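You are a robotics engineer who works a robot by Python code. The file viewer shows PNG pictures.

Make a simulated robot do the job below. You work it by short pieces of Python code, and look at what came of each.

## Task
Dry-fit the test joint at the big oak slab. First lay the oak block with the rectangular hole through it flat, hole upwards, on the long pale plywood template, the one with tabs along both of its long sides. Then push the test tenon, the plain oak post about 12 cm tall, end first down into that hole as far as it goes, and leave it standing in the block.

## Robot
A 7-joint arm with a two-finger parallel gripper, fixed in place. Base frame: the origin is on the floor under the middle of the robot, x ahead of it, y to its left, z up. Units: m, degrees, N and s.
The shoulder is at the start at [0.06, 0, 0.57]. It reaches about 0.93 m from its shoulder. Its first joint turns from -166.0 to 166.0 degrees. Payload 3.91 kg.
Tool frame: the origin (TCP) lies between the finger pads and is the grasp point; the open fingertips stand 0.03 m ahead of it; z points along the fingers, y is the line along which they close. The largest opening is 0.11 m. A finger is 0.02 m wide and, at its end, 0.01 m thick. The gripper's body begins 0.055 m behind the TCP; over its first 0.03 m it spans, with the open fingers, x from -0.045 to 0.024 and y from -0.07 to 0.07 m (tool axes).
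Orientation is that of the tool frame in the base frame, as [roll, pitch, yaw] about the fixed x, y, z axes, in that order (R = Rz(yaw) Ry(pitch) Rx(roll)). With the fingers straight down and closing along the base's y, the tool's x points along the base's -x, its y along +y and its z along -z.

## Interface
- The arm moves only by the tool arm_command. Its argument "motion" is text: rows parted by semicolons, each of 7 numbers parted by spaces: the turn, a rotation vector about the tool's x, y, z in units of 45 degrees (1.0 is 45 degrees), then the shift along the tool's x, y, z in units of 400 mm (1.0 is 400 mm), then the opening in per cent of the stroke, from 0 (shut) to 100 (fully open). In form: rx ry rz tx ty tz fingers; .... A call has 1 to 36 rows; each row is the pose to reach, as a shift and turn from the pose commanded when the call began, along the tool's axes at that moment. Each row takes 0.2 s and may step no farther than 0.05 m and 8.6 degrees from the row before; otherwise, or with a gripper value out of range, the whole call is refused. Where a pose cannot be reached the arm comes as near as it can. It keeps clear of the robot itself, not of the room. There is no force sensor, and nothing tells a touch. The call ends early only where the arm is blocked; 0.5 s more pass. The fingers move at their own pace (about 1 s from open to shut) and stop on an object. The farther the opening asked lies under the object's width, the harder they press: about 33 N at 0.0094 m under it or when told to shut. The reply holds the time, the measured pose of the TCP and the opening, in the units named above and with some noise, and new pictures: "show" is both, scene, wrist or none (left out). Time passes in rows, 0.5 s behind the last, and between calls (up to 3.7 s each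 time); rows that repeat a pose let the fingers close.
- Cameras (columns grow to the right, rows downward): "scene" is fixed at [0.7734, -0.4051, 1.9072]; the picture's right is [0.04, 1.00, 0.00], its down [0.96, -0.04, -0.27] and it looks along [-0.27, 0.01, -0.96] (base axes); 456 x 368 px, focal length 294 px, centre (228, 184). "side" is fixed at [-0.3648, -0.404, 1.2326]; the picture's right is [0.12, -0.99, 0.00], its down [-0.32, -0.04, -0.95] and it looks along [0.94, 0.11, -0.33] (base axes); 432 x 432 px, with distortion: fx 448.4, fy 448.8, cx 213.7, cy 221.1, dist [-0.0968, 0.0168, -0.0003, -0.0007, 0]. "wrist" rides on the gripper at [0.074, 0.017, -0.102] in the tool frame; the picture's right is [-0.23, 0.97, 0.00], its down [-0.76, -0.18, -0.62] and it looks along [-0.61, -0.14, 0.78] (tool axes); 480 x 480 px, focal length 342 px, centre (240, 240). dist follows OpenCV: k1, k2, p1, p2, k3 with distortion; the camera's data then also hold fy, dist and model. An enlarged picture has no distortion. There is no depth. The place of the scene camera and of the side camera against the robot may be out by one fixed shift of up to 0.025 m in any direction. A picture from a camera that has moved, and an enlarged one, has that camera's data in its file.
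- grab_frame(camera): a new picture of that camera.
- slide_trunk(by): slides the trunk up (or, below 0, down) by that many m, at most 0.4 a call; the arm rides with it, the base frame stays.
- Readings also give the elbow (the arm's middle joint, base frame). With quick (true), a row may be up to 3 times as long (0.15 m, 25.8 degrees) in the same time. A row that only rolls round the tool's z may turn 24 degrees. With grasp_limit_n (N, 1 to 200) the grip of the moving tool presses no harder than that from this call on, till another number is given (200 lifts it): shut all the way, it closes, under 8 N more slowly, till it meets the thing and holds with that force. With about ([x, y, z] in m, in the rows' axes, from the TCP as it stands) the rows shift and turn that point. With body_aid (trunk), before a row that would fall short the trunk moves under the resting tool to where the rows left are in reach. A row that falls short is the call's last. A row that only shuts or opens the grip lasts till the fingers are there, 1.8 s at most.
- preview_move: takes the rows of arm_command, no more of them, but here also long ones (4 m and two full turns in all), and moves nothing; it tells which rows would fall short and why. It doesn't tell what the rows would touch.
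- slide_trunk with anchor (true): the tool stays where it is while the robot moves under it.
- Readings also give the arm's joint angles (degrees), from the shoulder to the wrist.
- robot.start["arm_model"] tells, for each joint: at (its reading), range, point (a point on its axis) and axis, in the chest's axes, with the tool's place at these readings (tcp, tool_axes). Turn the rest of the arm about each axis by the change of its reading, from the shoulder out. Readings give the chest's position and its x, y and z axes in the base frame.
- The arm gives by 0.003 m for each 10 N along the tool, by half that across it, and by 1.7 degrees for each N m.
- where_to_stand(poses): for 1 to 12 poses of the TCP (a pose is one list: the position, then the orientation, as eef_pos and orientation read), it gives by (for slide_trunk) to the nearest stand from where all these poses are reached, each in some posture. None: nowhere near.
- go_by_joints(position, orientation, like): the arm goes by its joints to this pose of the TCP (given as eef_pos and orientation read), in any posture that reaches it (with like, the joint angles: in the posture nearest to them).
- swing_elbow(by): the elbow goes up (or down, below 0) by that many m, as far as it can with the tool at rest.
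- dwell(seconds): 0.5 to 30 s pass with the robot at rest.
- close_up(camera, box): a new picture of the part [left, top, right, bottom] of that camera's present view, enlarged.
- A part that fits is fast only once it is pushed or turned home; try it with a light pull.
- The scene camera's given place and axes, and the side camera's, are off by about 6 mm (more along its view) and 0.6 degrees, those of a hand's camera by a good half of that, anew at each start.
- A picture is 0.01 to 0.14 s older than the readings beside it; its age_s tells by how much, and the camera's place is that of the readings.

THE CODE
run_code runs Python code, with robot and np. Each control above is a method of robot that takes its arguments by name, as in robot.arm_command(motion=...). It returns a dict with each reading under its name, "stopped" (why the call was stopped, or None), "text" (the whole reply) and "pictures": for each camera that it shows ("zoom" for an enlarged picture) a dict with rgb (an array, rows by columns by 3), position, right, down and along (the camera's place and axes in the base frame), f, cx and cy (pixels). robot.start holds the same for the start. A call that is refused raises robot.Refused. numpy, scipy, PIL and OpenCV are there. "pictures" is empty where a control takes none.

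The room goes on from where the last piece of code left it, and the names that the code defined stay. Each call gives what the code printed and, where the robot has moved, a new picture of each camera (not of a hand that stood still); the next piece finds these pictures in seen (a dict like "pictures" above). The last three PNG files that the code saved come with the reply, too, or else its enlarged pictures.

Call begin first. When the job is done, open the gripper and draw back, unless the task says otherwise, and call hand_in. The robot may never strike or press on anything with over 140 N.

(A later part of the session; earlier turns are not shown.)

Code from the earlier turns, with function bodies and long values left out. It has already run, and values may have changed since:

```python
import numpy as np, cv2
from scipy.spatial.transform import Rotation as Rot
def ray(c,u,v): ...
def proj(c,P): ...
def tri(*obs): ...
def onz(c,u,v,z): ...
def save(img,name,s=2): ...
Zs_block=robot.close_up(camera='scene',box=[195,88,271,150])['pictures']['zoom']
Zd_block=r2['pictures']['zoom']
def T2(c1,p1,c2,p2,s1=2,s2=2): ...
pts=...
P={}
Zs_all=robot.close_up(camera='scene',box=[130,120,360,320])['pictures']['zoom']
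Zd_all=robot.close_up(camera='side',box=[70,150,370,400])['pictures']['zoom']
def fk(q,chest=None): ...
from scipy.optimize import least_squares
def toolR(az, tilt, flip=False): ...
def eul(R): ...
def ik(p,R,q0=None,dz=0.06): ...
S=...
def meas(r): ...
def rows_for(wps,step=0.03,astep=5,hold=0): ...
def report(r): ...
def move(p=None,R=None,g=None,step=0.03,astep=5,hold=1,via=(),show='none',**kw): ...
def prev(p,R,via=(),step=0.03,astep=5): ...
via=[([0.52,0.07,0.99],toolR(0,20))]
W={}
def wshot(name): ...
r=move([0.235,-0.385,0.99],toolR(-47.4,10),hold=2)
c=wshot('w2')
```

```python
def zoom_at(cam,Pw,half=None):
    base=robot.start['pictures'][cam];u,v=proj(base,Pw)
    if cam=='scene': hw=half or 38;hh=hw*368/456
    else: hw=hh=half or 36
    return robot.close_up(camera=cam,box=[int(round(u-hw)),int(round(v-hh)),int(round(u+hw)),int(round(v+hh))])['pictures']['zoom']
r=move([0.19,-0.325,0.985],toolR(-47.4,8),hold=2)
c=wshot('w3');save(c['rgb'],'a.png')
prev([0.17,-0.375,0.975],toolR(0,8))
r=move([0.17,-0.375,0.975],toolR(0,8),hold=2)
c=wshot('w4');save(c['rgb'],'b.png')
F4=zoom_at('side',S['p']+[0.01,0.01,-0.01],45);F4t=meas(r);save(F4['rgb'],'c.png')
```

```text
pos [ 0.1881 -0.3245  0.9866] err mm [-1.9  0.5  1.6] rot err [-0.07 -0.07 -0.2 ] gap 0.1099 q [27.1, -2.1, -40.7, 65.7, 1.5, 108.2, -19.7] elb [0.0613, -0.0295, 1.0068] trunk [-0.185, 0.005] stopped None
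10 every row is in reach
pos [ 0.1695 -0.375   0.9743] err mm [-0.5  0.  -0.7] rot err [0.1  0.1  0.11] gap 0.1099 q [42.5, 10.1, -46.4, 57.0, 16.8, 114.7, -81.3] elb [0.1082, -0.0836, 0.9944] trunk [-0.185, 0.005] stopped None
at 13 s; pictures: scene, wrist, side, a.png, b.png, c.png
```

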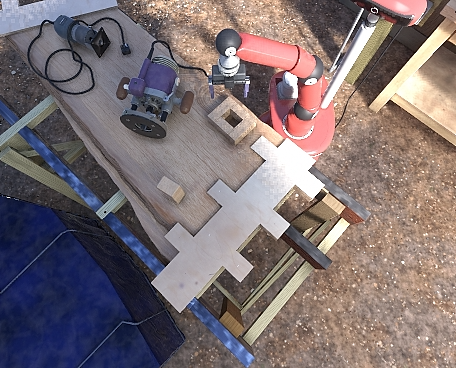

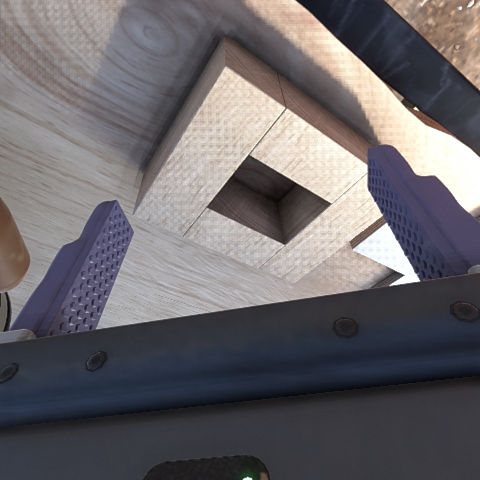

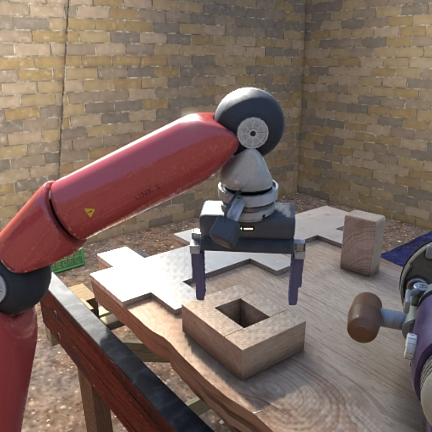

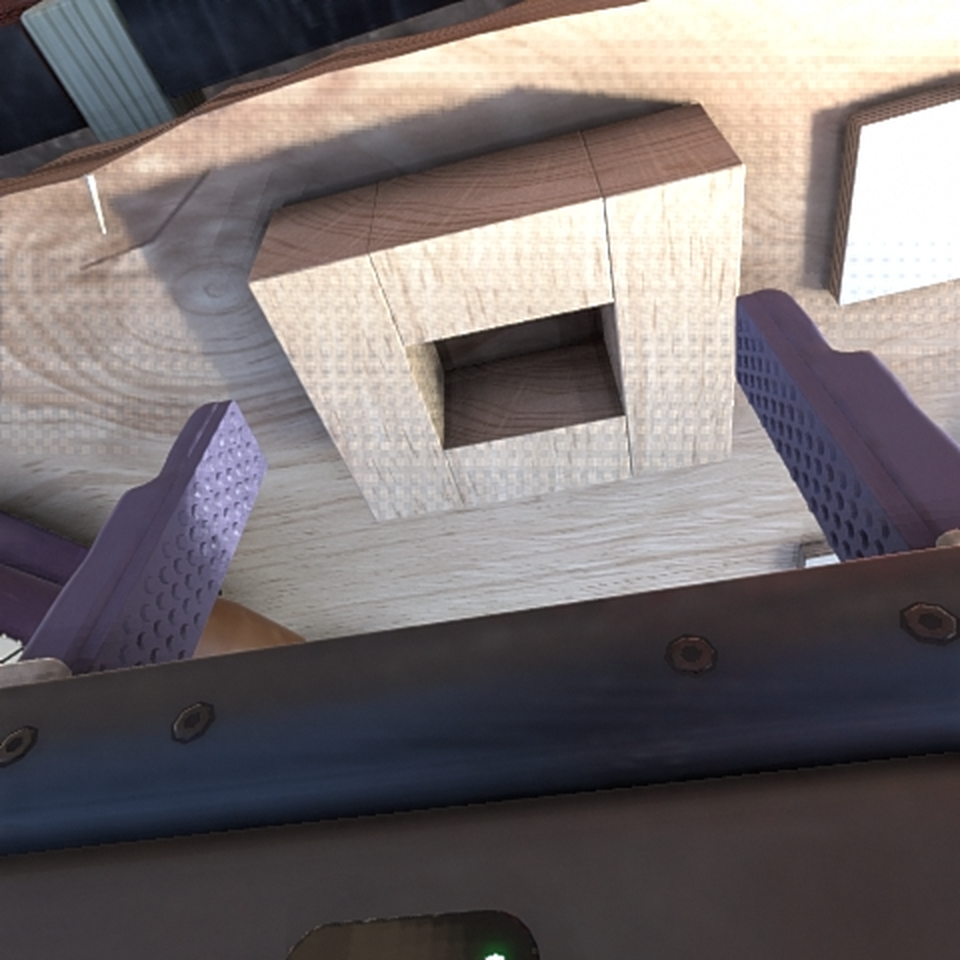

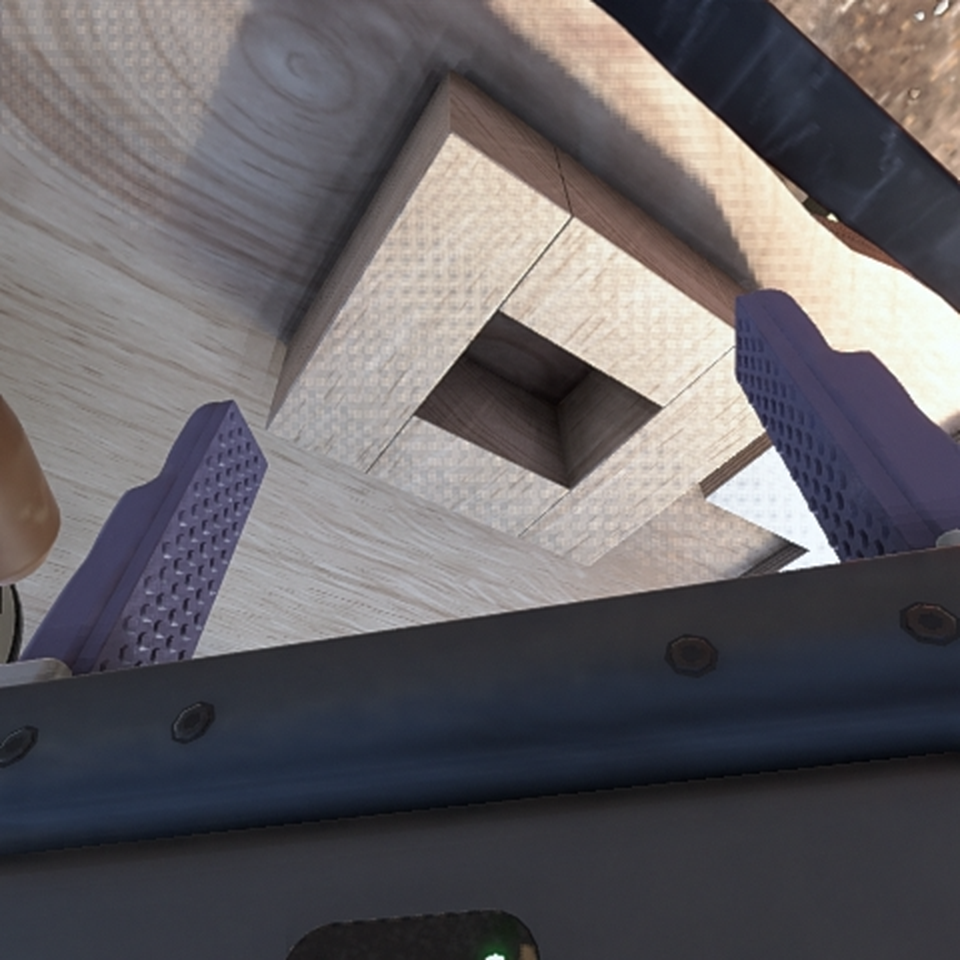

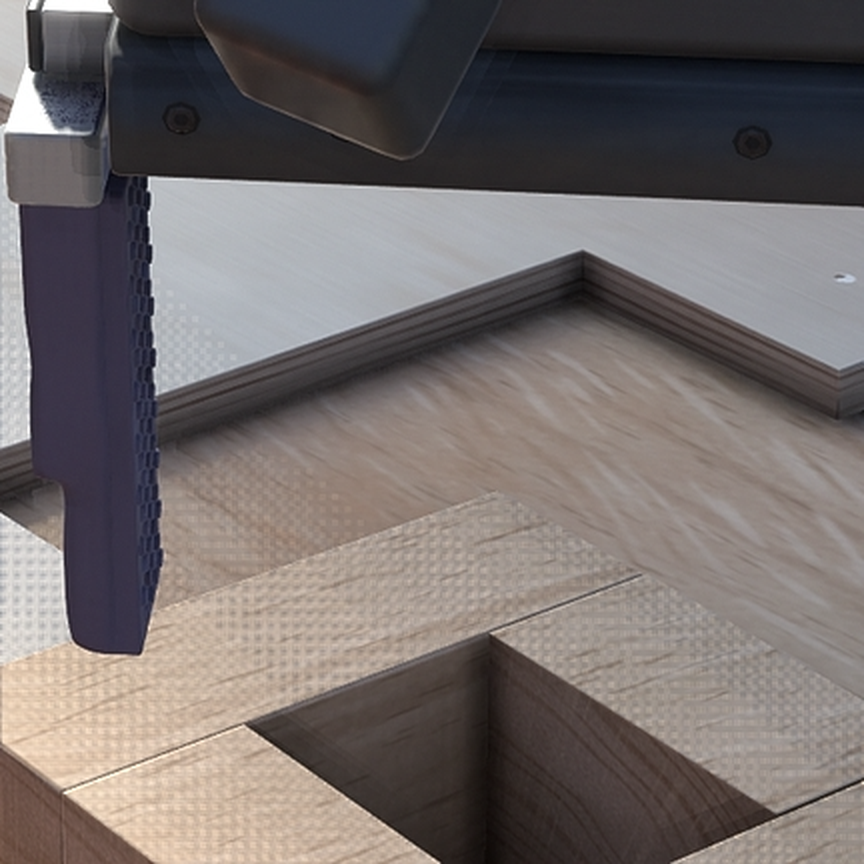

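```python
OBS=[]
def add(c,kind,d,s=2,sig=1.0):
    for k,(u,v) in d.items(): OBS.append((c,kind,k,u/s,v/s,sig))
add(W['w1'],'w1',dict(tab=(71,193),t1=(289,134),k1=(363,313),k2=(733,227),m1=(465,555),m2=(719,458),m3=(713,541),tab2=(181,351),mtab=(339,577),C=(84,494)),sig=.7)
add(W['w2'],'w2',dict(a=(341,82),b=(621,9),c=(631,205),d=(404,256),C=(761,276),D=(325,366),tab2=(901,77)),sig=.7)
add(W['w3'],'w3',dict(A=(250,283),B=(744,164),C=(730,459),D=(376,520),a=(406,345),b=(613,302),c=(625,415),d=(444,449),tab=(860,126),tab2=(840,304),Ab=(273,211),Bb=(699,103)),sig=.7)
add(W['w4'],'w4',dict(A=(452,133),D=(268,427),C=(585,567),a=(499,310),b=(662,407),c=(570,488),d=(415,415),Ab=(449,72),tab2=(705,499),k1=(808,550)),sig=.7)
add(Zs_block,'scene',{k:v[0] for k,v in pts.items()})
add(Zd_block,'side',{**{k:v[1] for k,v in pts.items()},'Ab':(414,683),'k1':(116,180),'m1':(452,66),'mtab':(586,128),'mtab2':(702,84),'m4':(569,25)},sig=.7)
add(Zs_all,'scene',dict(tab=(518,58),tab2=(476,101),t1=(578,102),k1=(531,148),k2=(640,238),m1=(422,267),m2=(560,330),m3=(512,382),m4=(372,318),mtab=(361,217),mtab2=(317,264),f2=(218,710)),sig=.7)
add(Zd_all,'side',dict(tab=(305,524),t1=(236,476),k1=(329,445),m1=(514,380),mtab=(589,415),mtab2=(654,391),m4=(582,358),k2=(218,378),m3=(420,318),f2=(730,231)),sig=.8)
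def adj(c,dt,dr,local=False):
    c=dict(c);M=np.stack([c['right'],c['down'],c['along']],1)
    if local: dt=M@dt;dr=M@dr
    M=Rot.from_rotvec(dr).as_matrix()@M
    c['position']=c['position']+dt;c['right'],c['down'],c['along']=M.T;return c
CAL={}
def fixcam(c,kind,cal=None):
    cal=cal or CAL
    if kind in('scene','side'): return adj(c,cal['shift']+cal[kind][:3],cal[kind][3:])
    c=adj(c,cal['wrist'][:3],cal['wrist'][3:],True)
    return adj(c,cal[kind][:3],cal[kind][3:]) if kind in cal and kind!='wrist' else c
LEVEL=[list('ABCDabcd'),['tab','tab2','t1','k1','k2','m1','m2','m3','m4','mtab','mtab2','f2'],['Ab','Bb','Db']]
TOOLOBS=[]
def ba():
    names=sorted({o[2] for o in OBS});views=sorted({o[1] for o in OBS if o[1] not in('scene','side')})
    X0=np.array([tri(*[(o[0],o[3],o[4]) for o in OBS if o[2]==n])[0] for n in names])
    keys=['scene','side','wrist']+views
    sig=np.r_[[.015]*3,[.004]*3,[.007]*3,[.004]*3,[.007]*3,[.002]*3,[.004]*3,np.tile([.0004]*3+[.0012]*3,len(views))]
    def un(x):
        y=x[:len(sig)]*sig;cal={'shift':y[:3]}
        for i,k in enumerate(keys):cal[k]=y[3+6*i:9+6*i]
        return cal,dict(zip(names,X0+x[len(sig):].reshape(-1,3)*.01))
    def f(x):
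        cal,X=un(x);cache={};res=[]
        for c,k,n,u,v,s in OBS:
            if id(c) not in cache:cache[id(c)]=fixcam(c,k,cal)
            res+=list((proj(cache[id(c)],X[n])-[u,v])/s)
        for c,k,Pw,u,v,s in TOOLOBS: res+=list((proj(fixcam(c,k,cal),Pw)-[u,v])/s)
        for L in LEVEL:
            z=np.array([X[n][2] for n in L]);res+=list((z-z.mean())/.0005)
        return np.r_[res,x[:len(sig)]]
    s=least_squares(f,np.zeros(len(sig)+3*len(names)),loss='soft_l1')
    cal,X=un(s.x);CAL.clear();CAL.update(cal)
    e=s.fun[:2*len(OBS)].reshape(-1,2);print('rms',np.sqrt((e**2).mean()),[(o[1],o[2],ee.round(1)) for o,ee in zip(OBS,e) if np.abs(ee).max()>2])
    print('tool',s.fun[2*len(OBS):2*len(OBS)+2*len(TOOLOBS)])
    return X
X=ba()
for k,v in CAL.items():print(k,v)
for k,v in X.items():print(k,v)
for a,b in ['AB','BC','CD','DA','ab','bc','cd','da']:
    d=X[b]-X[a];print(a,b,np.linalg.norm(d).round(4),np.degrees(np.arctan2(d[1],d[0])).round(2))
p,R=F4t
for x in(-.01,.01): print('side tip',proj(fixcam(F4,'side'),p+R@[x,.055,.03])*2)
c=fixcam(W['w4'],'wrist')
for y in(-.055,.055):
  for x in(-.01,.01): print('wrist tip',proj(c,p+R@[x,y,.03])*2)
```

```text
rms 0.5892134103213844 [('w2', 'a', array([ 2.4, -0.6]))]
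tool []
shift [0.009  0.0058 0.0013]
scene [-0.0006  0.     -0.0019 -0.0046 -0.0031  0.0016]
side [0.0012 0.0004 0.002  0.0043 0.0041 0.0017]
wrist [-0.0005 -0.003  -0.0044 -0.0021  0.0036 -0.0043]
w1 [ 0.0002 -0.0001  0.0002 -0.0004 -0.0008  0.0003]
w2 [-0.0003  0.0001 -0.0013  0.0006  0.0006 -0.0007]
w3 [ 0.0001  0.     -0.     -0.0001 -0.0002  0.0006]
w4 [-0.0001 -0.0001  0.0003 -0.0003 -0.0001  0.0001]
A [ 0.1388 -0.3732  0.8853]
Ab [ 0.1382 -0.3737  0.8368]
B [ 0.2474 -0.2722  0.8853]
Bb [ 0.2471 -0.2724  0.8366]
C [ 0.3282 -0.3596  0.8855]
D [ 0.2191 -0.4602  0.8852]
Db [ 0.2173 -0.4607  0.8368]
a [ 0.1908 -0.3716  0.8859]
b [ 0.2422 -0.3244  0.8856]
c [ 0.2761 -0.3611  0.8854]
d [ 0.225  -0.4086  0.8854]
f2 [ 0.9239 -0.5693  0.8473]
k1 [ 0.3978 -0.2441  0.8474]
k2 [ 0.4973 -0.1416  0.8473]
m1 [ 0.5196 -0.3655  0.8473]
m2 [ 0.5876 -0.2314  0.8472]
m3 [ 0.6378 -0.2822  0.8474]
m4 [ 0.5694 -0.4158  0.8474]
mtab [ 0.4652 -0.4218  0.8472]
mtab2 [ 0.512  -0.4702  0.8474]
t1 [ 0.3485 -0.1944  0.8474]
tab [ 0.2934 -0.2508  0.8473]
tab2 [ 0.342  -0.2987  0.8474]
A B 0.1483 42.91
B C 0.119 -47.27
C D 0.1484 -137.32
D A 0.1184 132.7
a b 0.0698 42.56
b c 0.05 -47.31
c d 0.0697 -137.07
d a 0.0504 132.8
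side tip [164.761  559.9688]
side tip [145.47   645.5159]
wrist tip [272.5804 470.2909]
wrist tip [236.8331 402.6766]
wrist tip [733.0313 384.4216]
wrist tip [733.4361 301.9322]
at 13 s; pictures: none, as the robot has not moved
```

```python
def dirv(a): return np.array([np.cos(np.radians(a)),np.sin(np.radians(a)),0])
UP=np.array([0,0,1.])
bc=np.mean([X[k] for k in 'ABCDabcd'],0);baz=-47.25;print(bc)
sc=fixcam(robot.start['pictures']['scene'],'scene');sd=fixcam(robot.start['pictures']['side'],'side')
print('router handle',tri((sc,187,103),(sd,364,317)))
gp=bc-0.0545*dirv(baz+90)-0.005*dirv(baz);gp[2]=0.880;Rg=toolR(baz,25)
prev(gp+0.05*UP,Rg,via=[(gp+0.095*UP,Rg)])
r=move(gp+0.05*UP,Rg,g=57,via=[(gp+0.095*UP,Rg)],hold=3)
c=wshot('w5');save(c['rgb'],'a.png')
cc=fixcam(c,'wrist')
for k in 'ABCDabcd': print(k,proj(cc,X[k])*2)
z=zoom_at('side',bc+[0,-.02,0],70);save(z['rgb'],'b.png')
```

```text
[ 0.2335 -0.3664  0.8854]
router handle (array([ 0.1816, -0.5339,  0.9191]), [0.0008, 0.0008])
13 every row is in reach
pos [ 0.188  -0.4015  0.9314] err mm [-2.  -1.8  1.4] rot err [-0.07 -0.07 -0.25] gap 0.0628 q [31.1, -5.2, -42.4, 81.4, 7.7, 79.9, -26.6] elb [0.0435, -0.0195, 1.0071] trunk [-0.185, 0.005] stopped None
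A [271.4387  89.5359]
B [1372.9023 -215.3507]
C [967.9543 348.823 ]
D [451.8301 444.7457]
a [546.0487 204.2281]
b [933.7954 113.138 ]
c [854.3793 297.5441]
d [568.9126 355.6218]
at 16 s; pictures: scene, wrist, side, a.png, b.png
```

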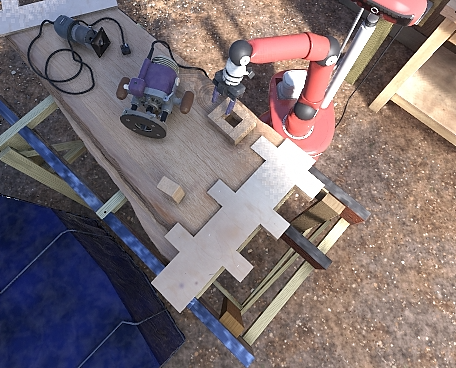

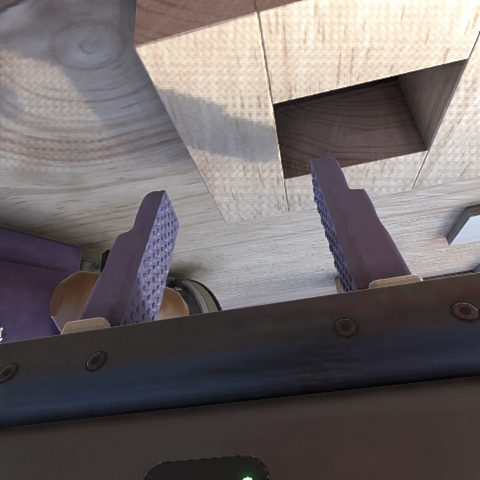

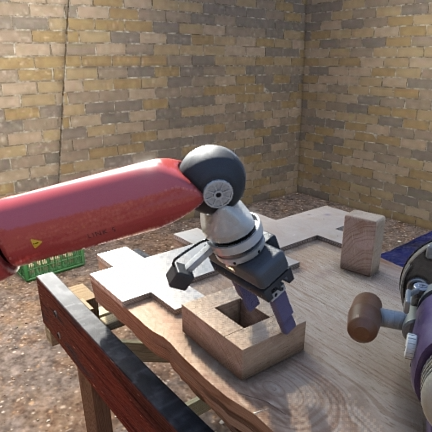

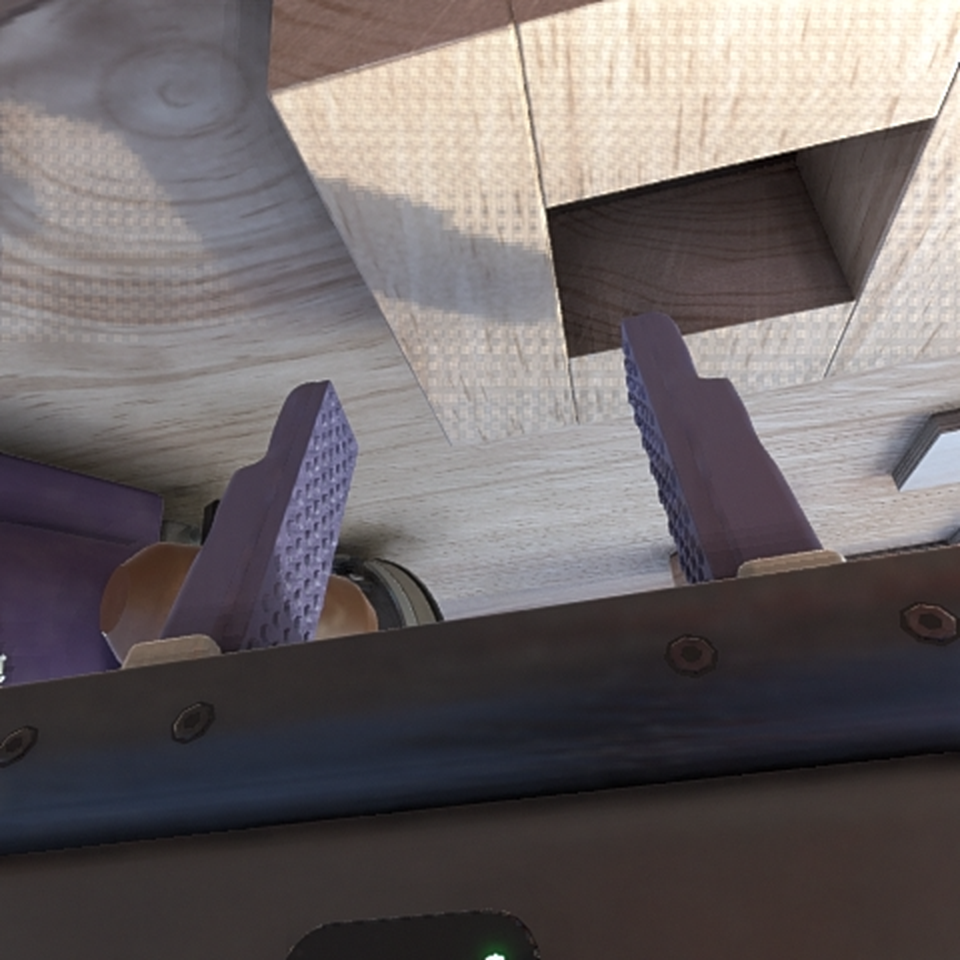

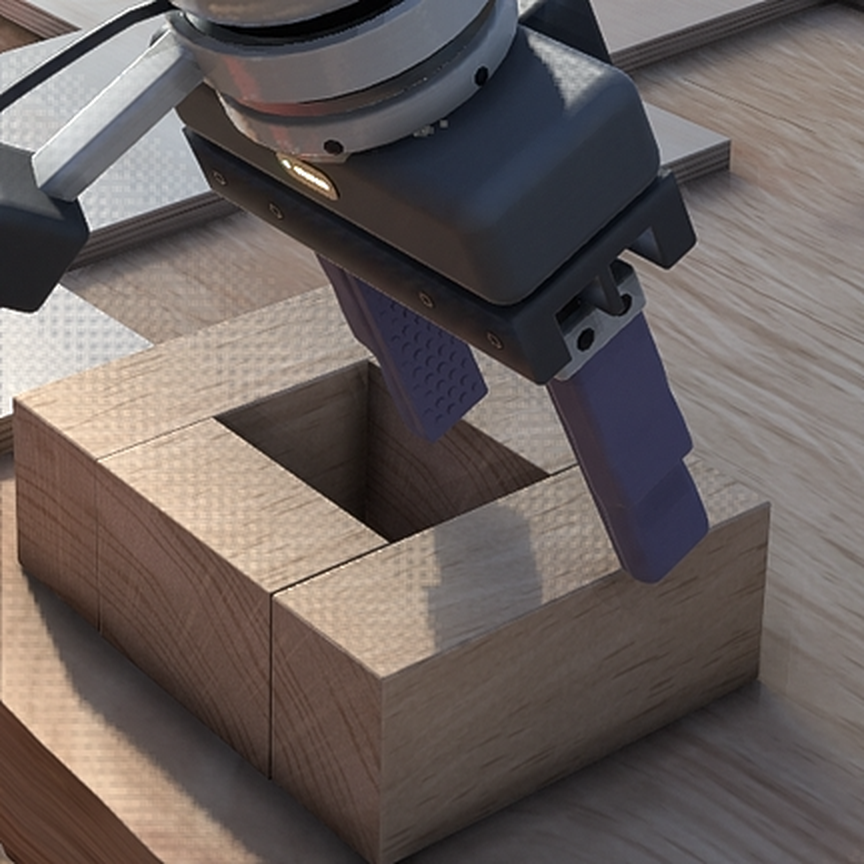

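```python
r=move(gp+[0.001,0.001,0],Rg,step=0.008,hold=2)
z=zoom_at('side',bc+[0,-.02,0],70);save(z['rgb'],'b.png')
z=zoom_at('scene',bc,38);save(z['rgb'],'a.png')
```

```text
pos [ 0.1892 -0.3998  0.8803] err mm [-1.8 -1.1  0.3] rot err [-0.07 -0.07 -0.25] gap 0.0628 q [30.8, -8.1, -40.8, 92.2, 5.4, 71.0, -25.7] elb [0.0239, -0.0116, 1.0049] trunk [-0.185, 0.005] stopped None
at 18 s; pictures: scene, wrist, side, b.png, a.png
```

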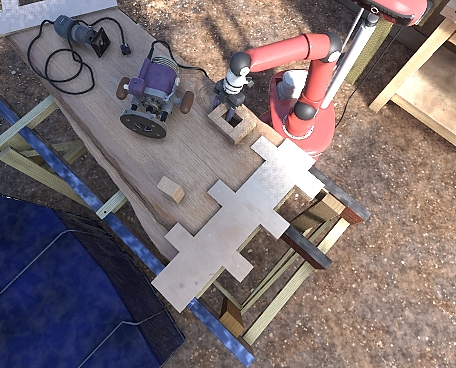

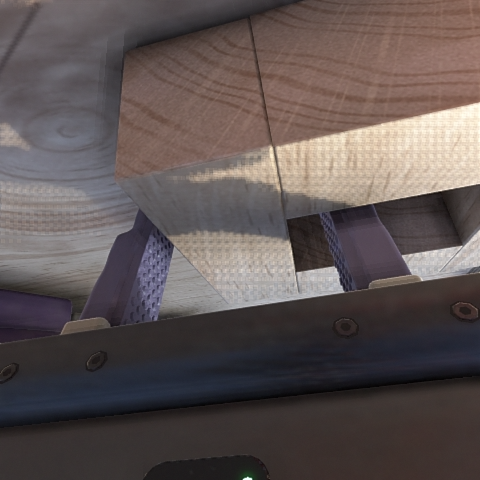

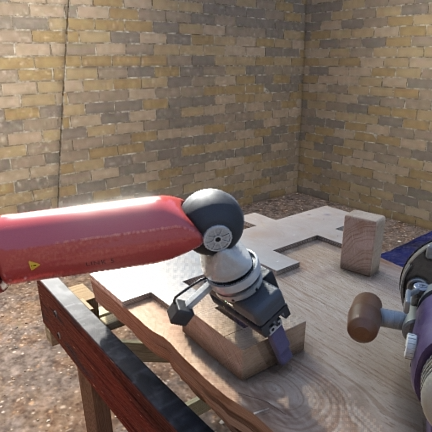

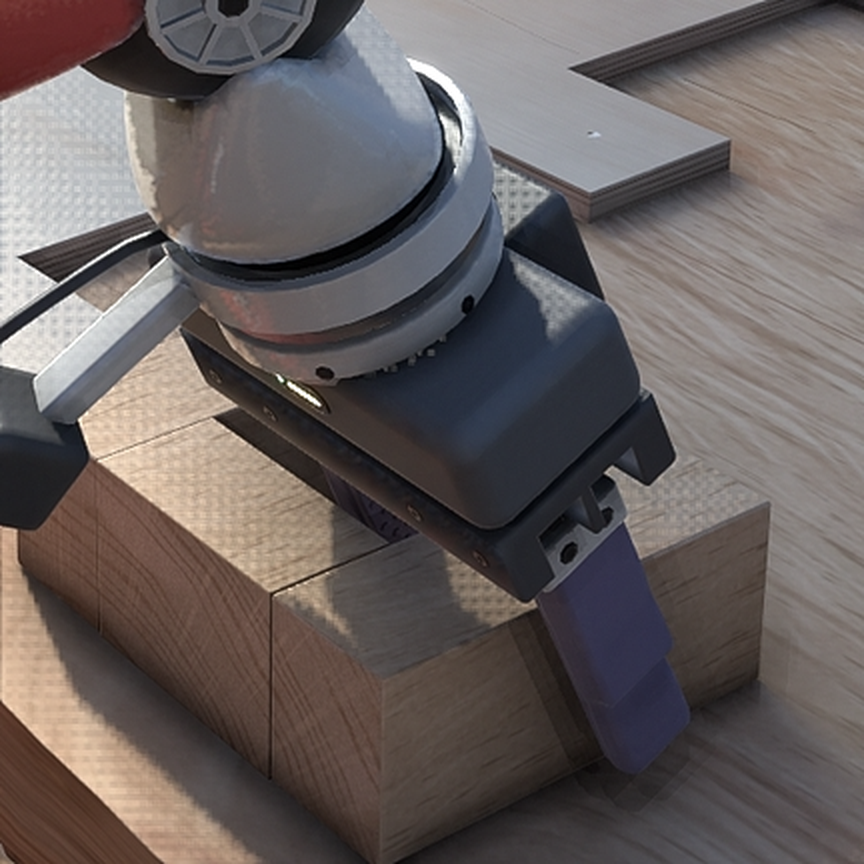

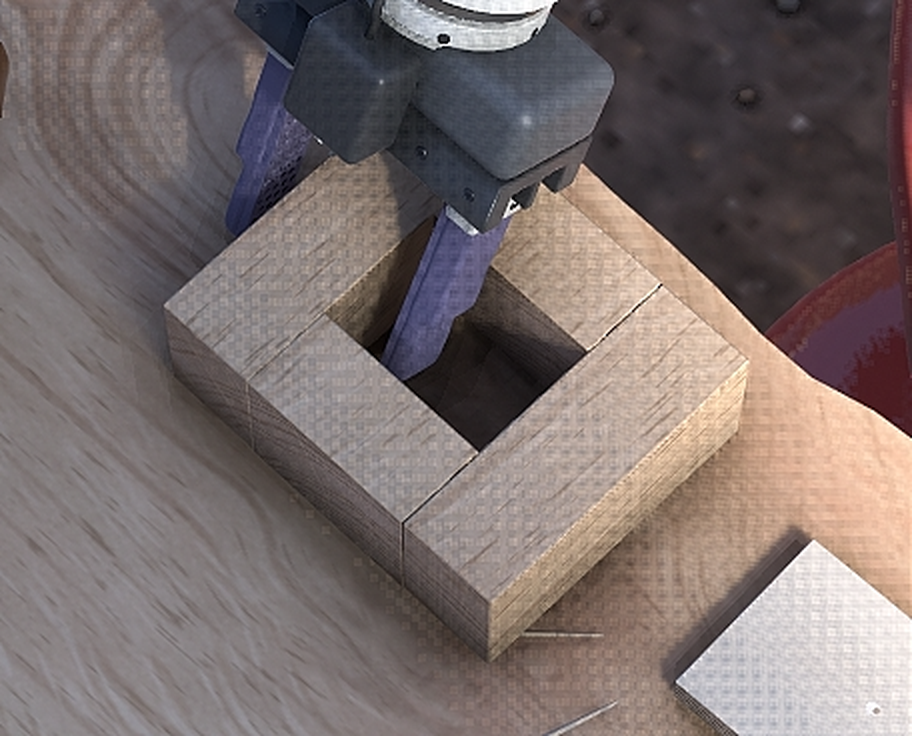

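```python
r=move(g=40,hold=1)
r=move(g=0,hold=3)
G0=meas(r);c0=wshot('g0');save(c0['rgb'],'a.png')
r=move(S['p']+0.04*UP,step=0.008,hold=2)
c1=wshot('g1');save(c1['rgb'],'b.png')
z=zoom_at('side',bc+[0,0,0.02],80);save(z['rgb'],'c.png')
```

```text
pos [ 0.1889 -0.4001  0.88  ] err mm [-2.1 -1.4  0. ] rot err [-0.01 -0.13 -0.21] gap 0.0444 q [30.8, -8.0, -40.8, 92.2, 5.5, 71.0, -25.8] elb [0.0239, -0.0116, 1.0049] trunk [-0.185, 0.005] stopped None
pos [ 0.1892 -0.3995  0.8798] err mm [-1.8 -0.8 -0.2] rot err [-0.07 -0.07 -0.05] gap 0.0397 q [30.8, -8.2, -40.7, 92.4, 5.3, 71.0, -25.8] elb [0.0241, -0.0083, 1.0051] trunk [-0.185, 0.005] stopped None
pos [ 0.1903 -0.4004  0.9182] err mm [-0.7 -1.7 -1.8] rot err [-0.04  0.34  0.02] gap 0.0397 q [30.9, -5.8, -41.8, 83.8, 6.8, 78.0, -26.2] elb [0.0364, -0.0169, 1.0074] trunk [-0.185, 0.005] stopped None
at 22 s; pictures: scene, wrist, side, a.png, b.png, c.png
```

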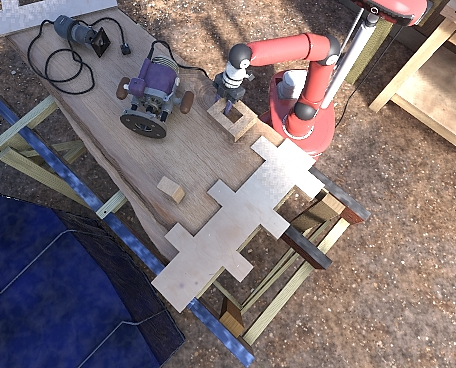

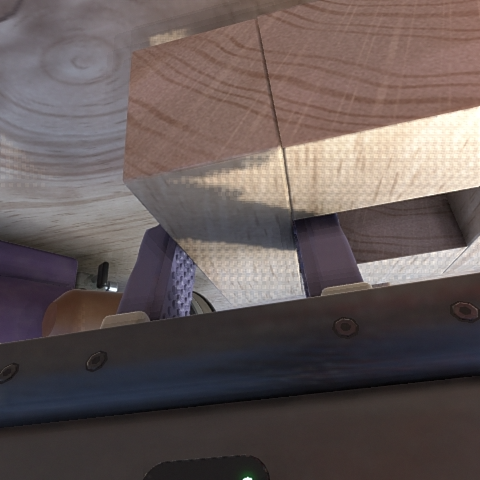

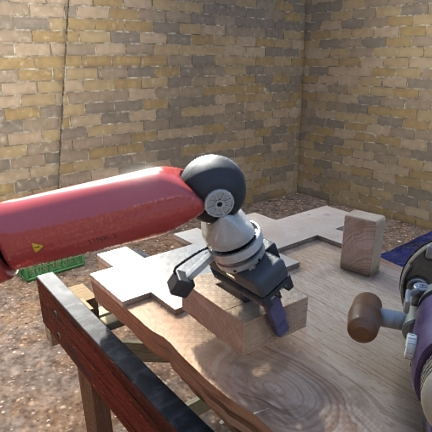

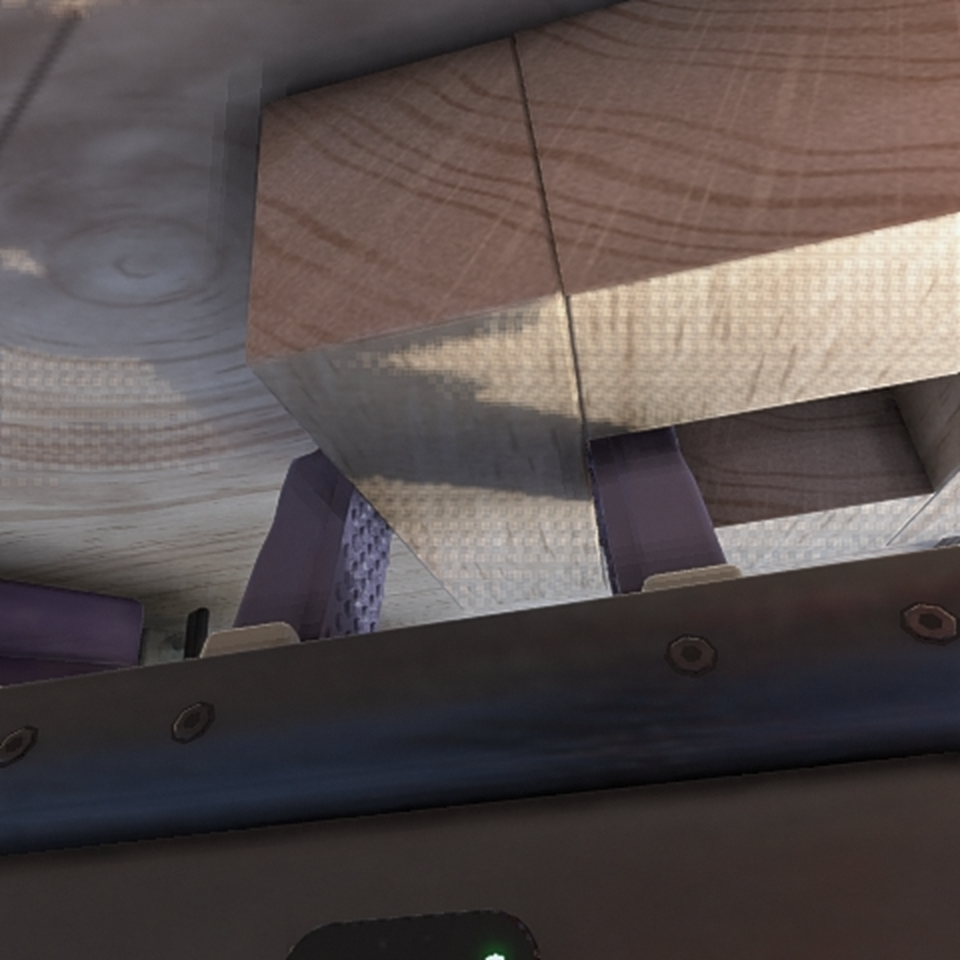

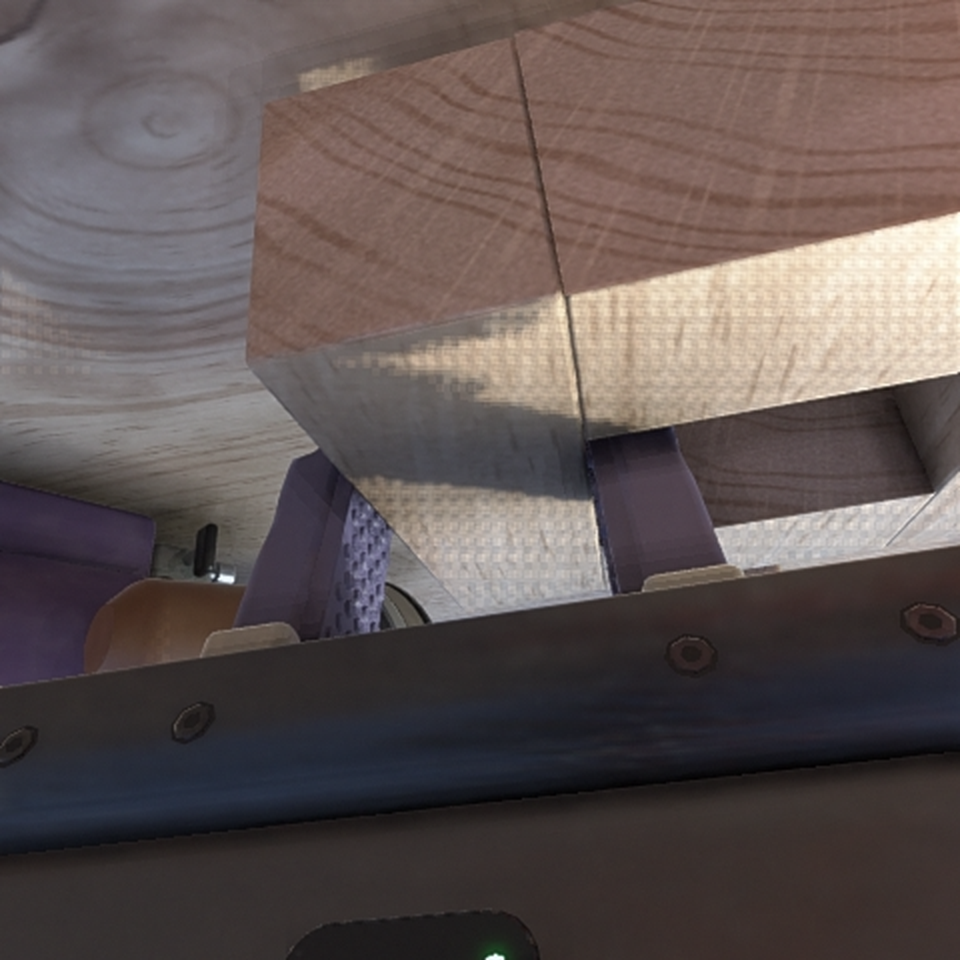

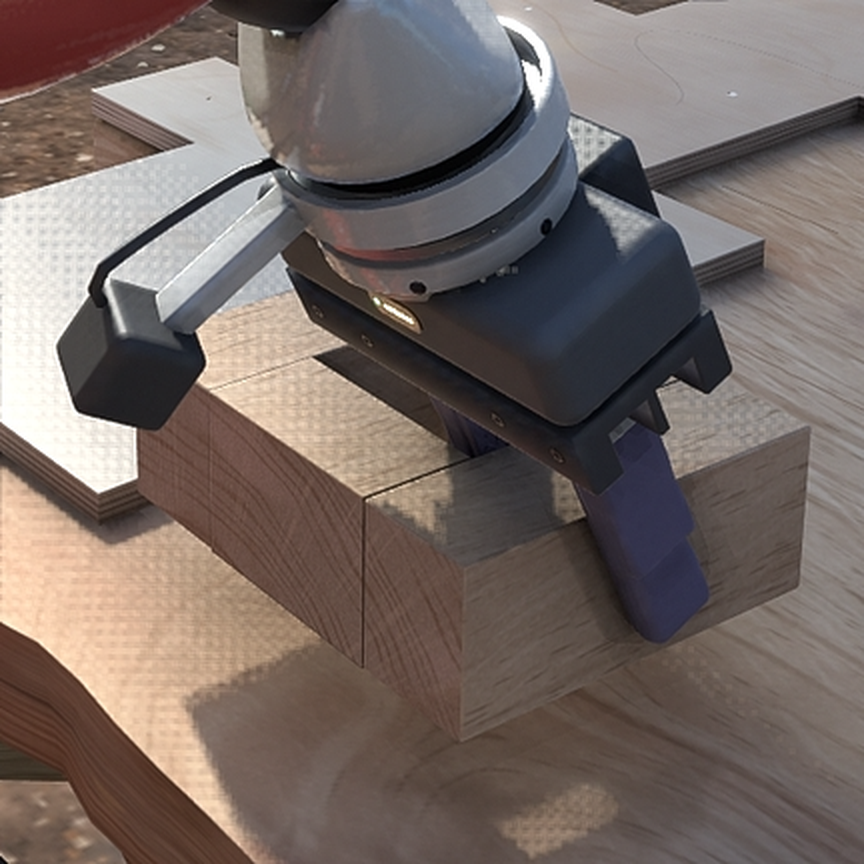

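```python
tc=np.mean([X[k] for k in ['m1','m2','m3','m4']],0);print(tc)
Rz=Rot.from_euler('z',2.25,degrees=True).as_matrix()
pl=tc+Rz@(G0[0]-bc);pl[2]=G0[0][2]+(tc[2]-0.8368);Rp=Rz@Rg;print(pl)
via=[(np.r_[0.36,-0.37,0.925],Rp)]
prev(pl+0.025*UP,Rp,via,step=0.02)
r=move(pl+0.025*UP,Rp,via=via,step=0.02,hold=2)
z=zoom_at('side',tc+[0,0,0.04],60);save(z['rgb'],'a.png');zA=z
z=zoom_at('scene',tc+[0,0,0.04],45);save(z['rgb'],'b.png');zB=z
```

```text
[ 0.5786 -0.3237  0.8473]
[ 0.5357 -0.3586  0.8903]
18 every row is in reach
pos [ 0.5268 -0.3577  0.9299] err mm [-8.9  0.9 14.6] rot err [-0.68 -0.17 -0.37] gap 0.0002 q [22.6, 27.2, -28.1, 42.8, 12.0, 86.9, 2.2] elb [0.2379, -0.097, 0.948] trunk [-0.185, 0.005] stopped None
at 26 s; pictures: scene, wrist, side, a.png, b.png
```

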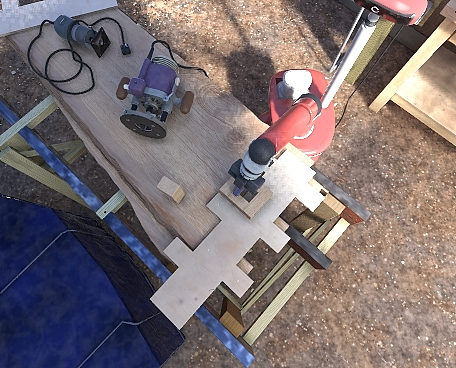

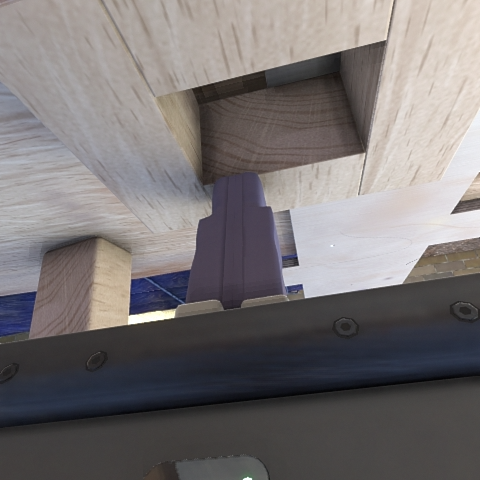

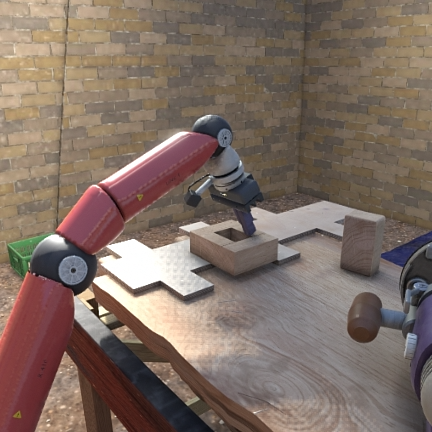

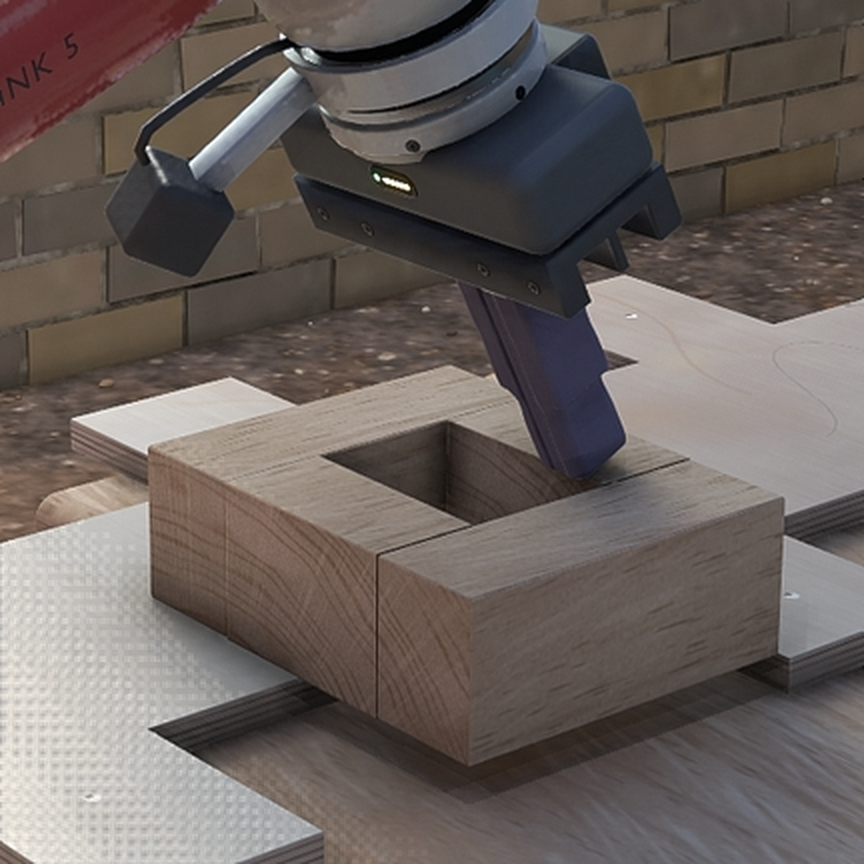

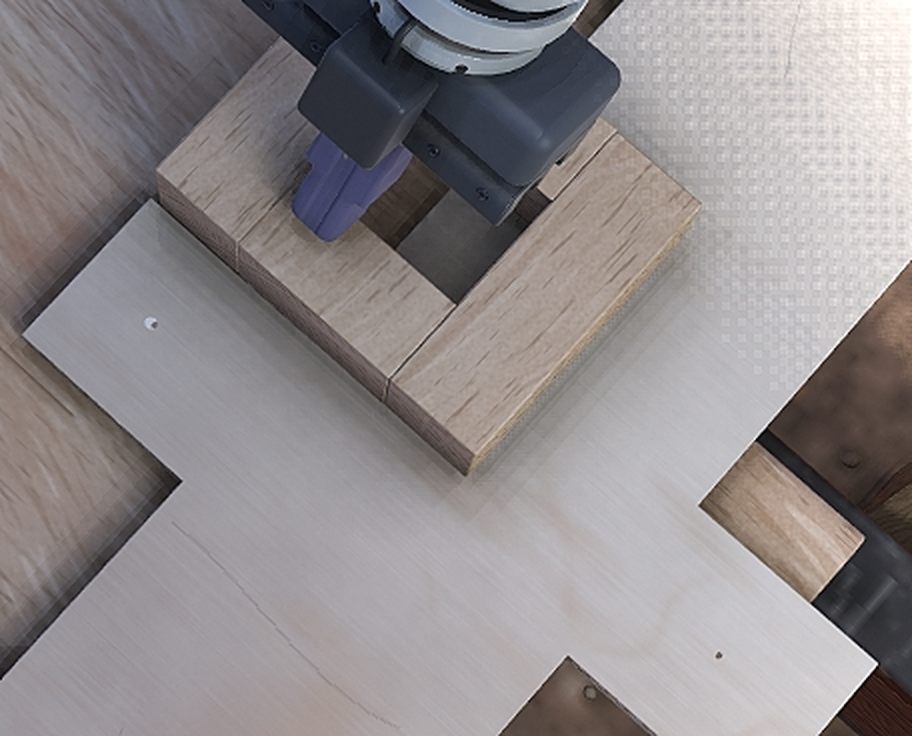

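```python
print(r['text'])
r=move(S['p']+0.05*UP-0.015*dirv(-45),step=0.01,hold=2)
Zs2=robot.close_up(camera='scene',box=[130,135,360,335])['pictures']['zoom']
Zd2=robot.close_up(camera='side',box=[70,150,370,400])['pictures']['zoom']
save(Zs2['rgb'],'a.png');save(Zd2['rgb'],'b.png')
```

```text
time: 26.0
eef_pos: [0.5268, -0.3577, 0.9299]
orientation: [-179.6, 25.6, 134.8]
finger_gap: 0.0002
joint angles: [22.6, 27.2, -28.1, 42.8, 12.0, 86.9, 2.2]
elbow: [0.2379, -0.097, 0.948]
joints allow a turn about the tool's z of: [180.0, -180.0]
trunk travel left (down, up): [-0.185, 0.005]
chest position: [-0.0018, 0.001, 0.631]
chest axes: [[1.0, -0.0002, 0.0027], [0.0002, 1.0, -0.0012], [-0.0027, 0.0012, 1.0]]
pos [ 0.5234 -0.3491  0.965 ] err mm [-1.7 -1.1 -0.3] rot err [ 0.13  0.01 -0.06] gap 0.0002 q [27.4, 31.7, -26.7, 26.3, 14.9, 98.7, 3.3] elb [0.2537, -0.1191, 0.9308] trunk [-0.185, 0.005] stopped None
at 28 s; pictures: scene, wrist, side, a.png, b.png
```

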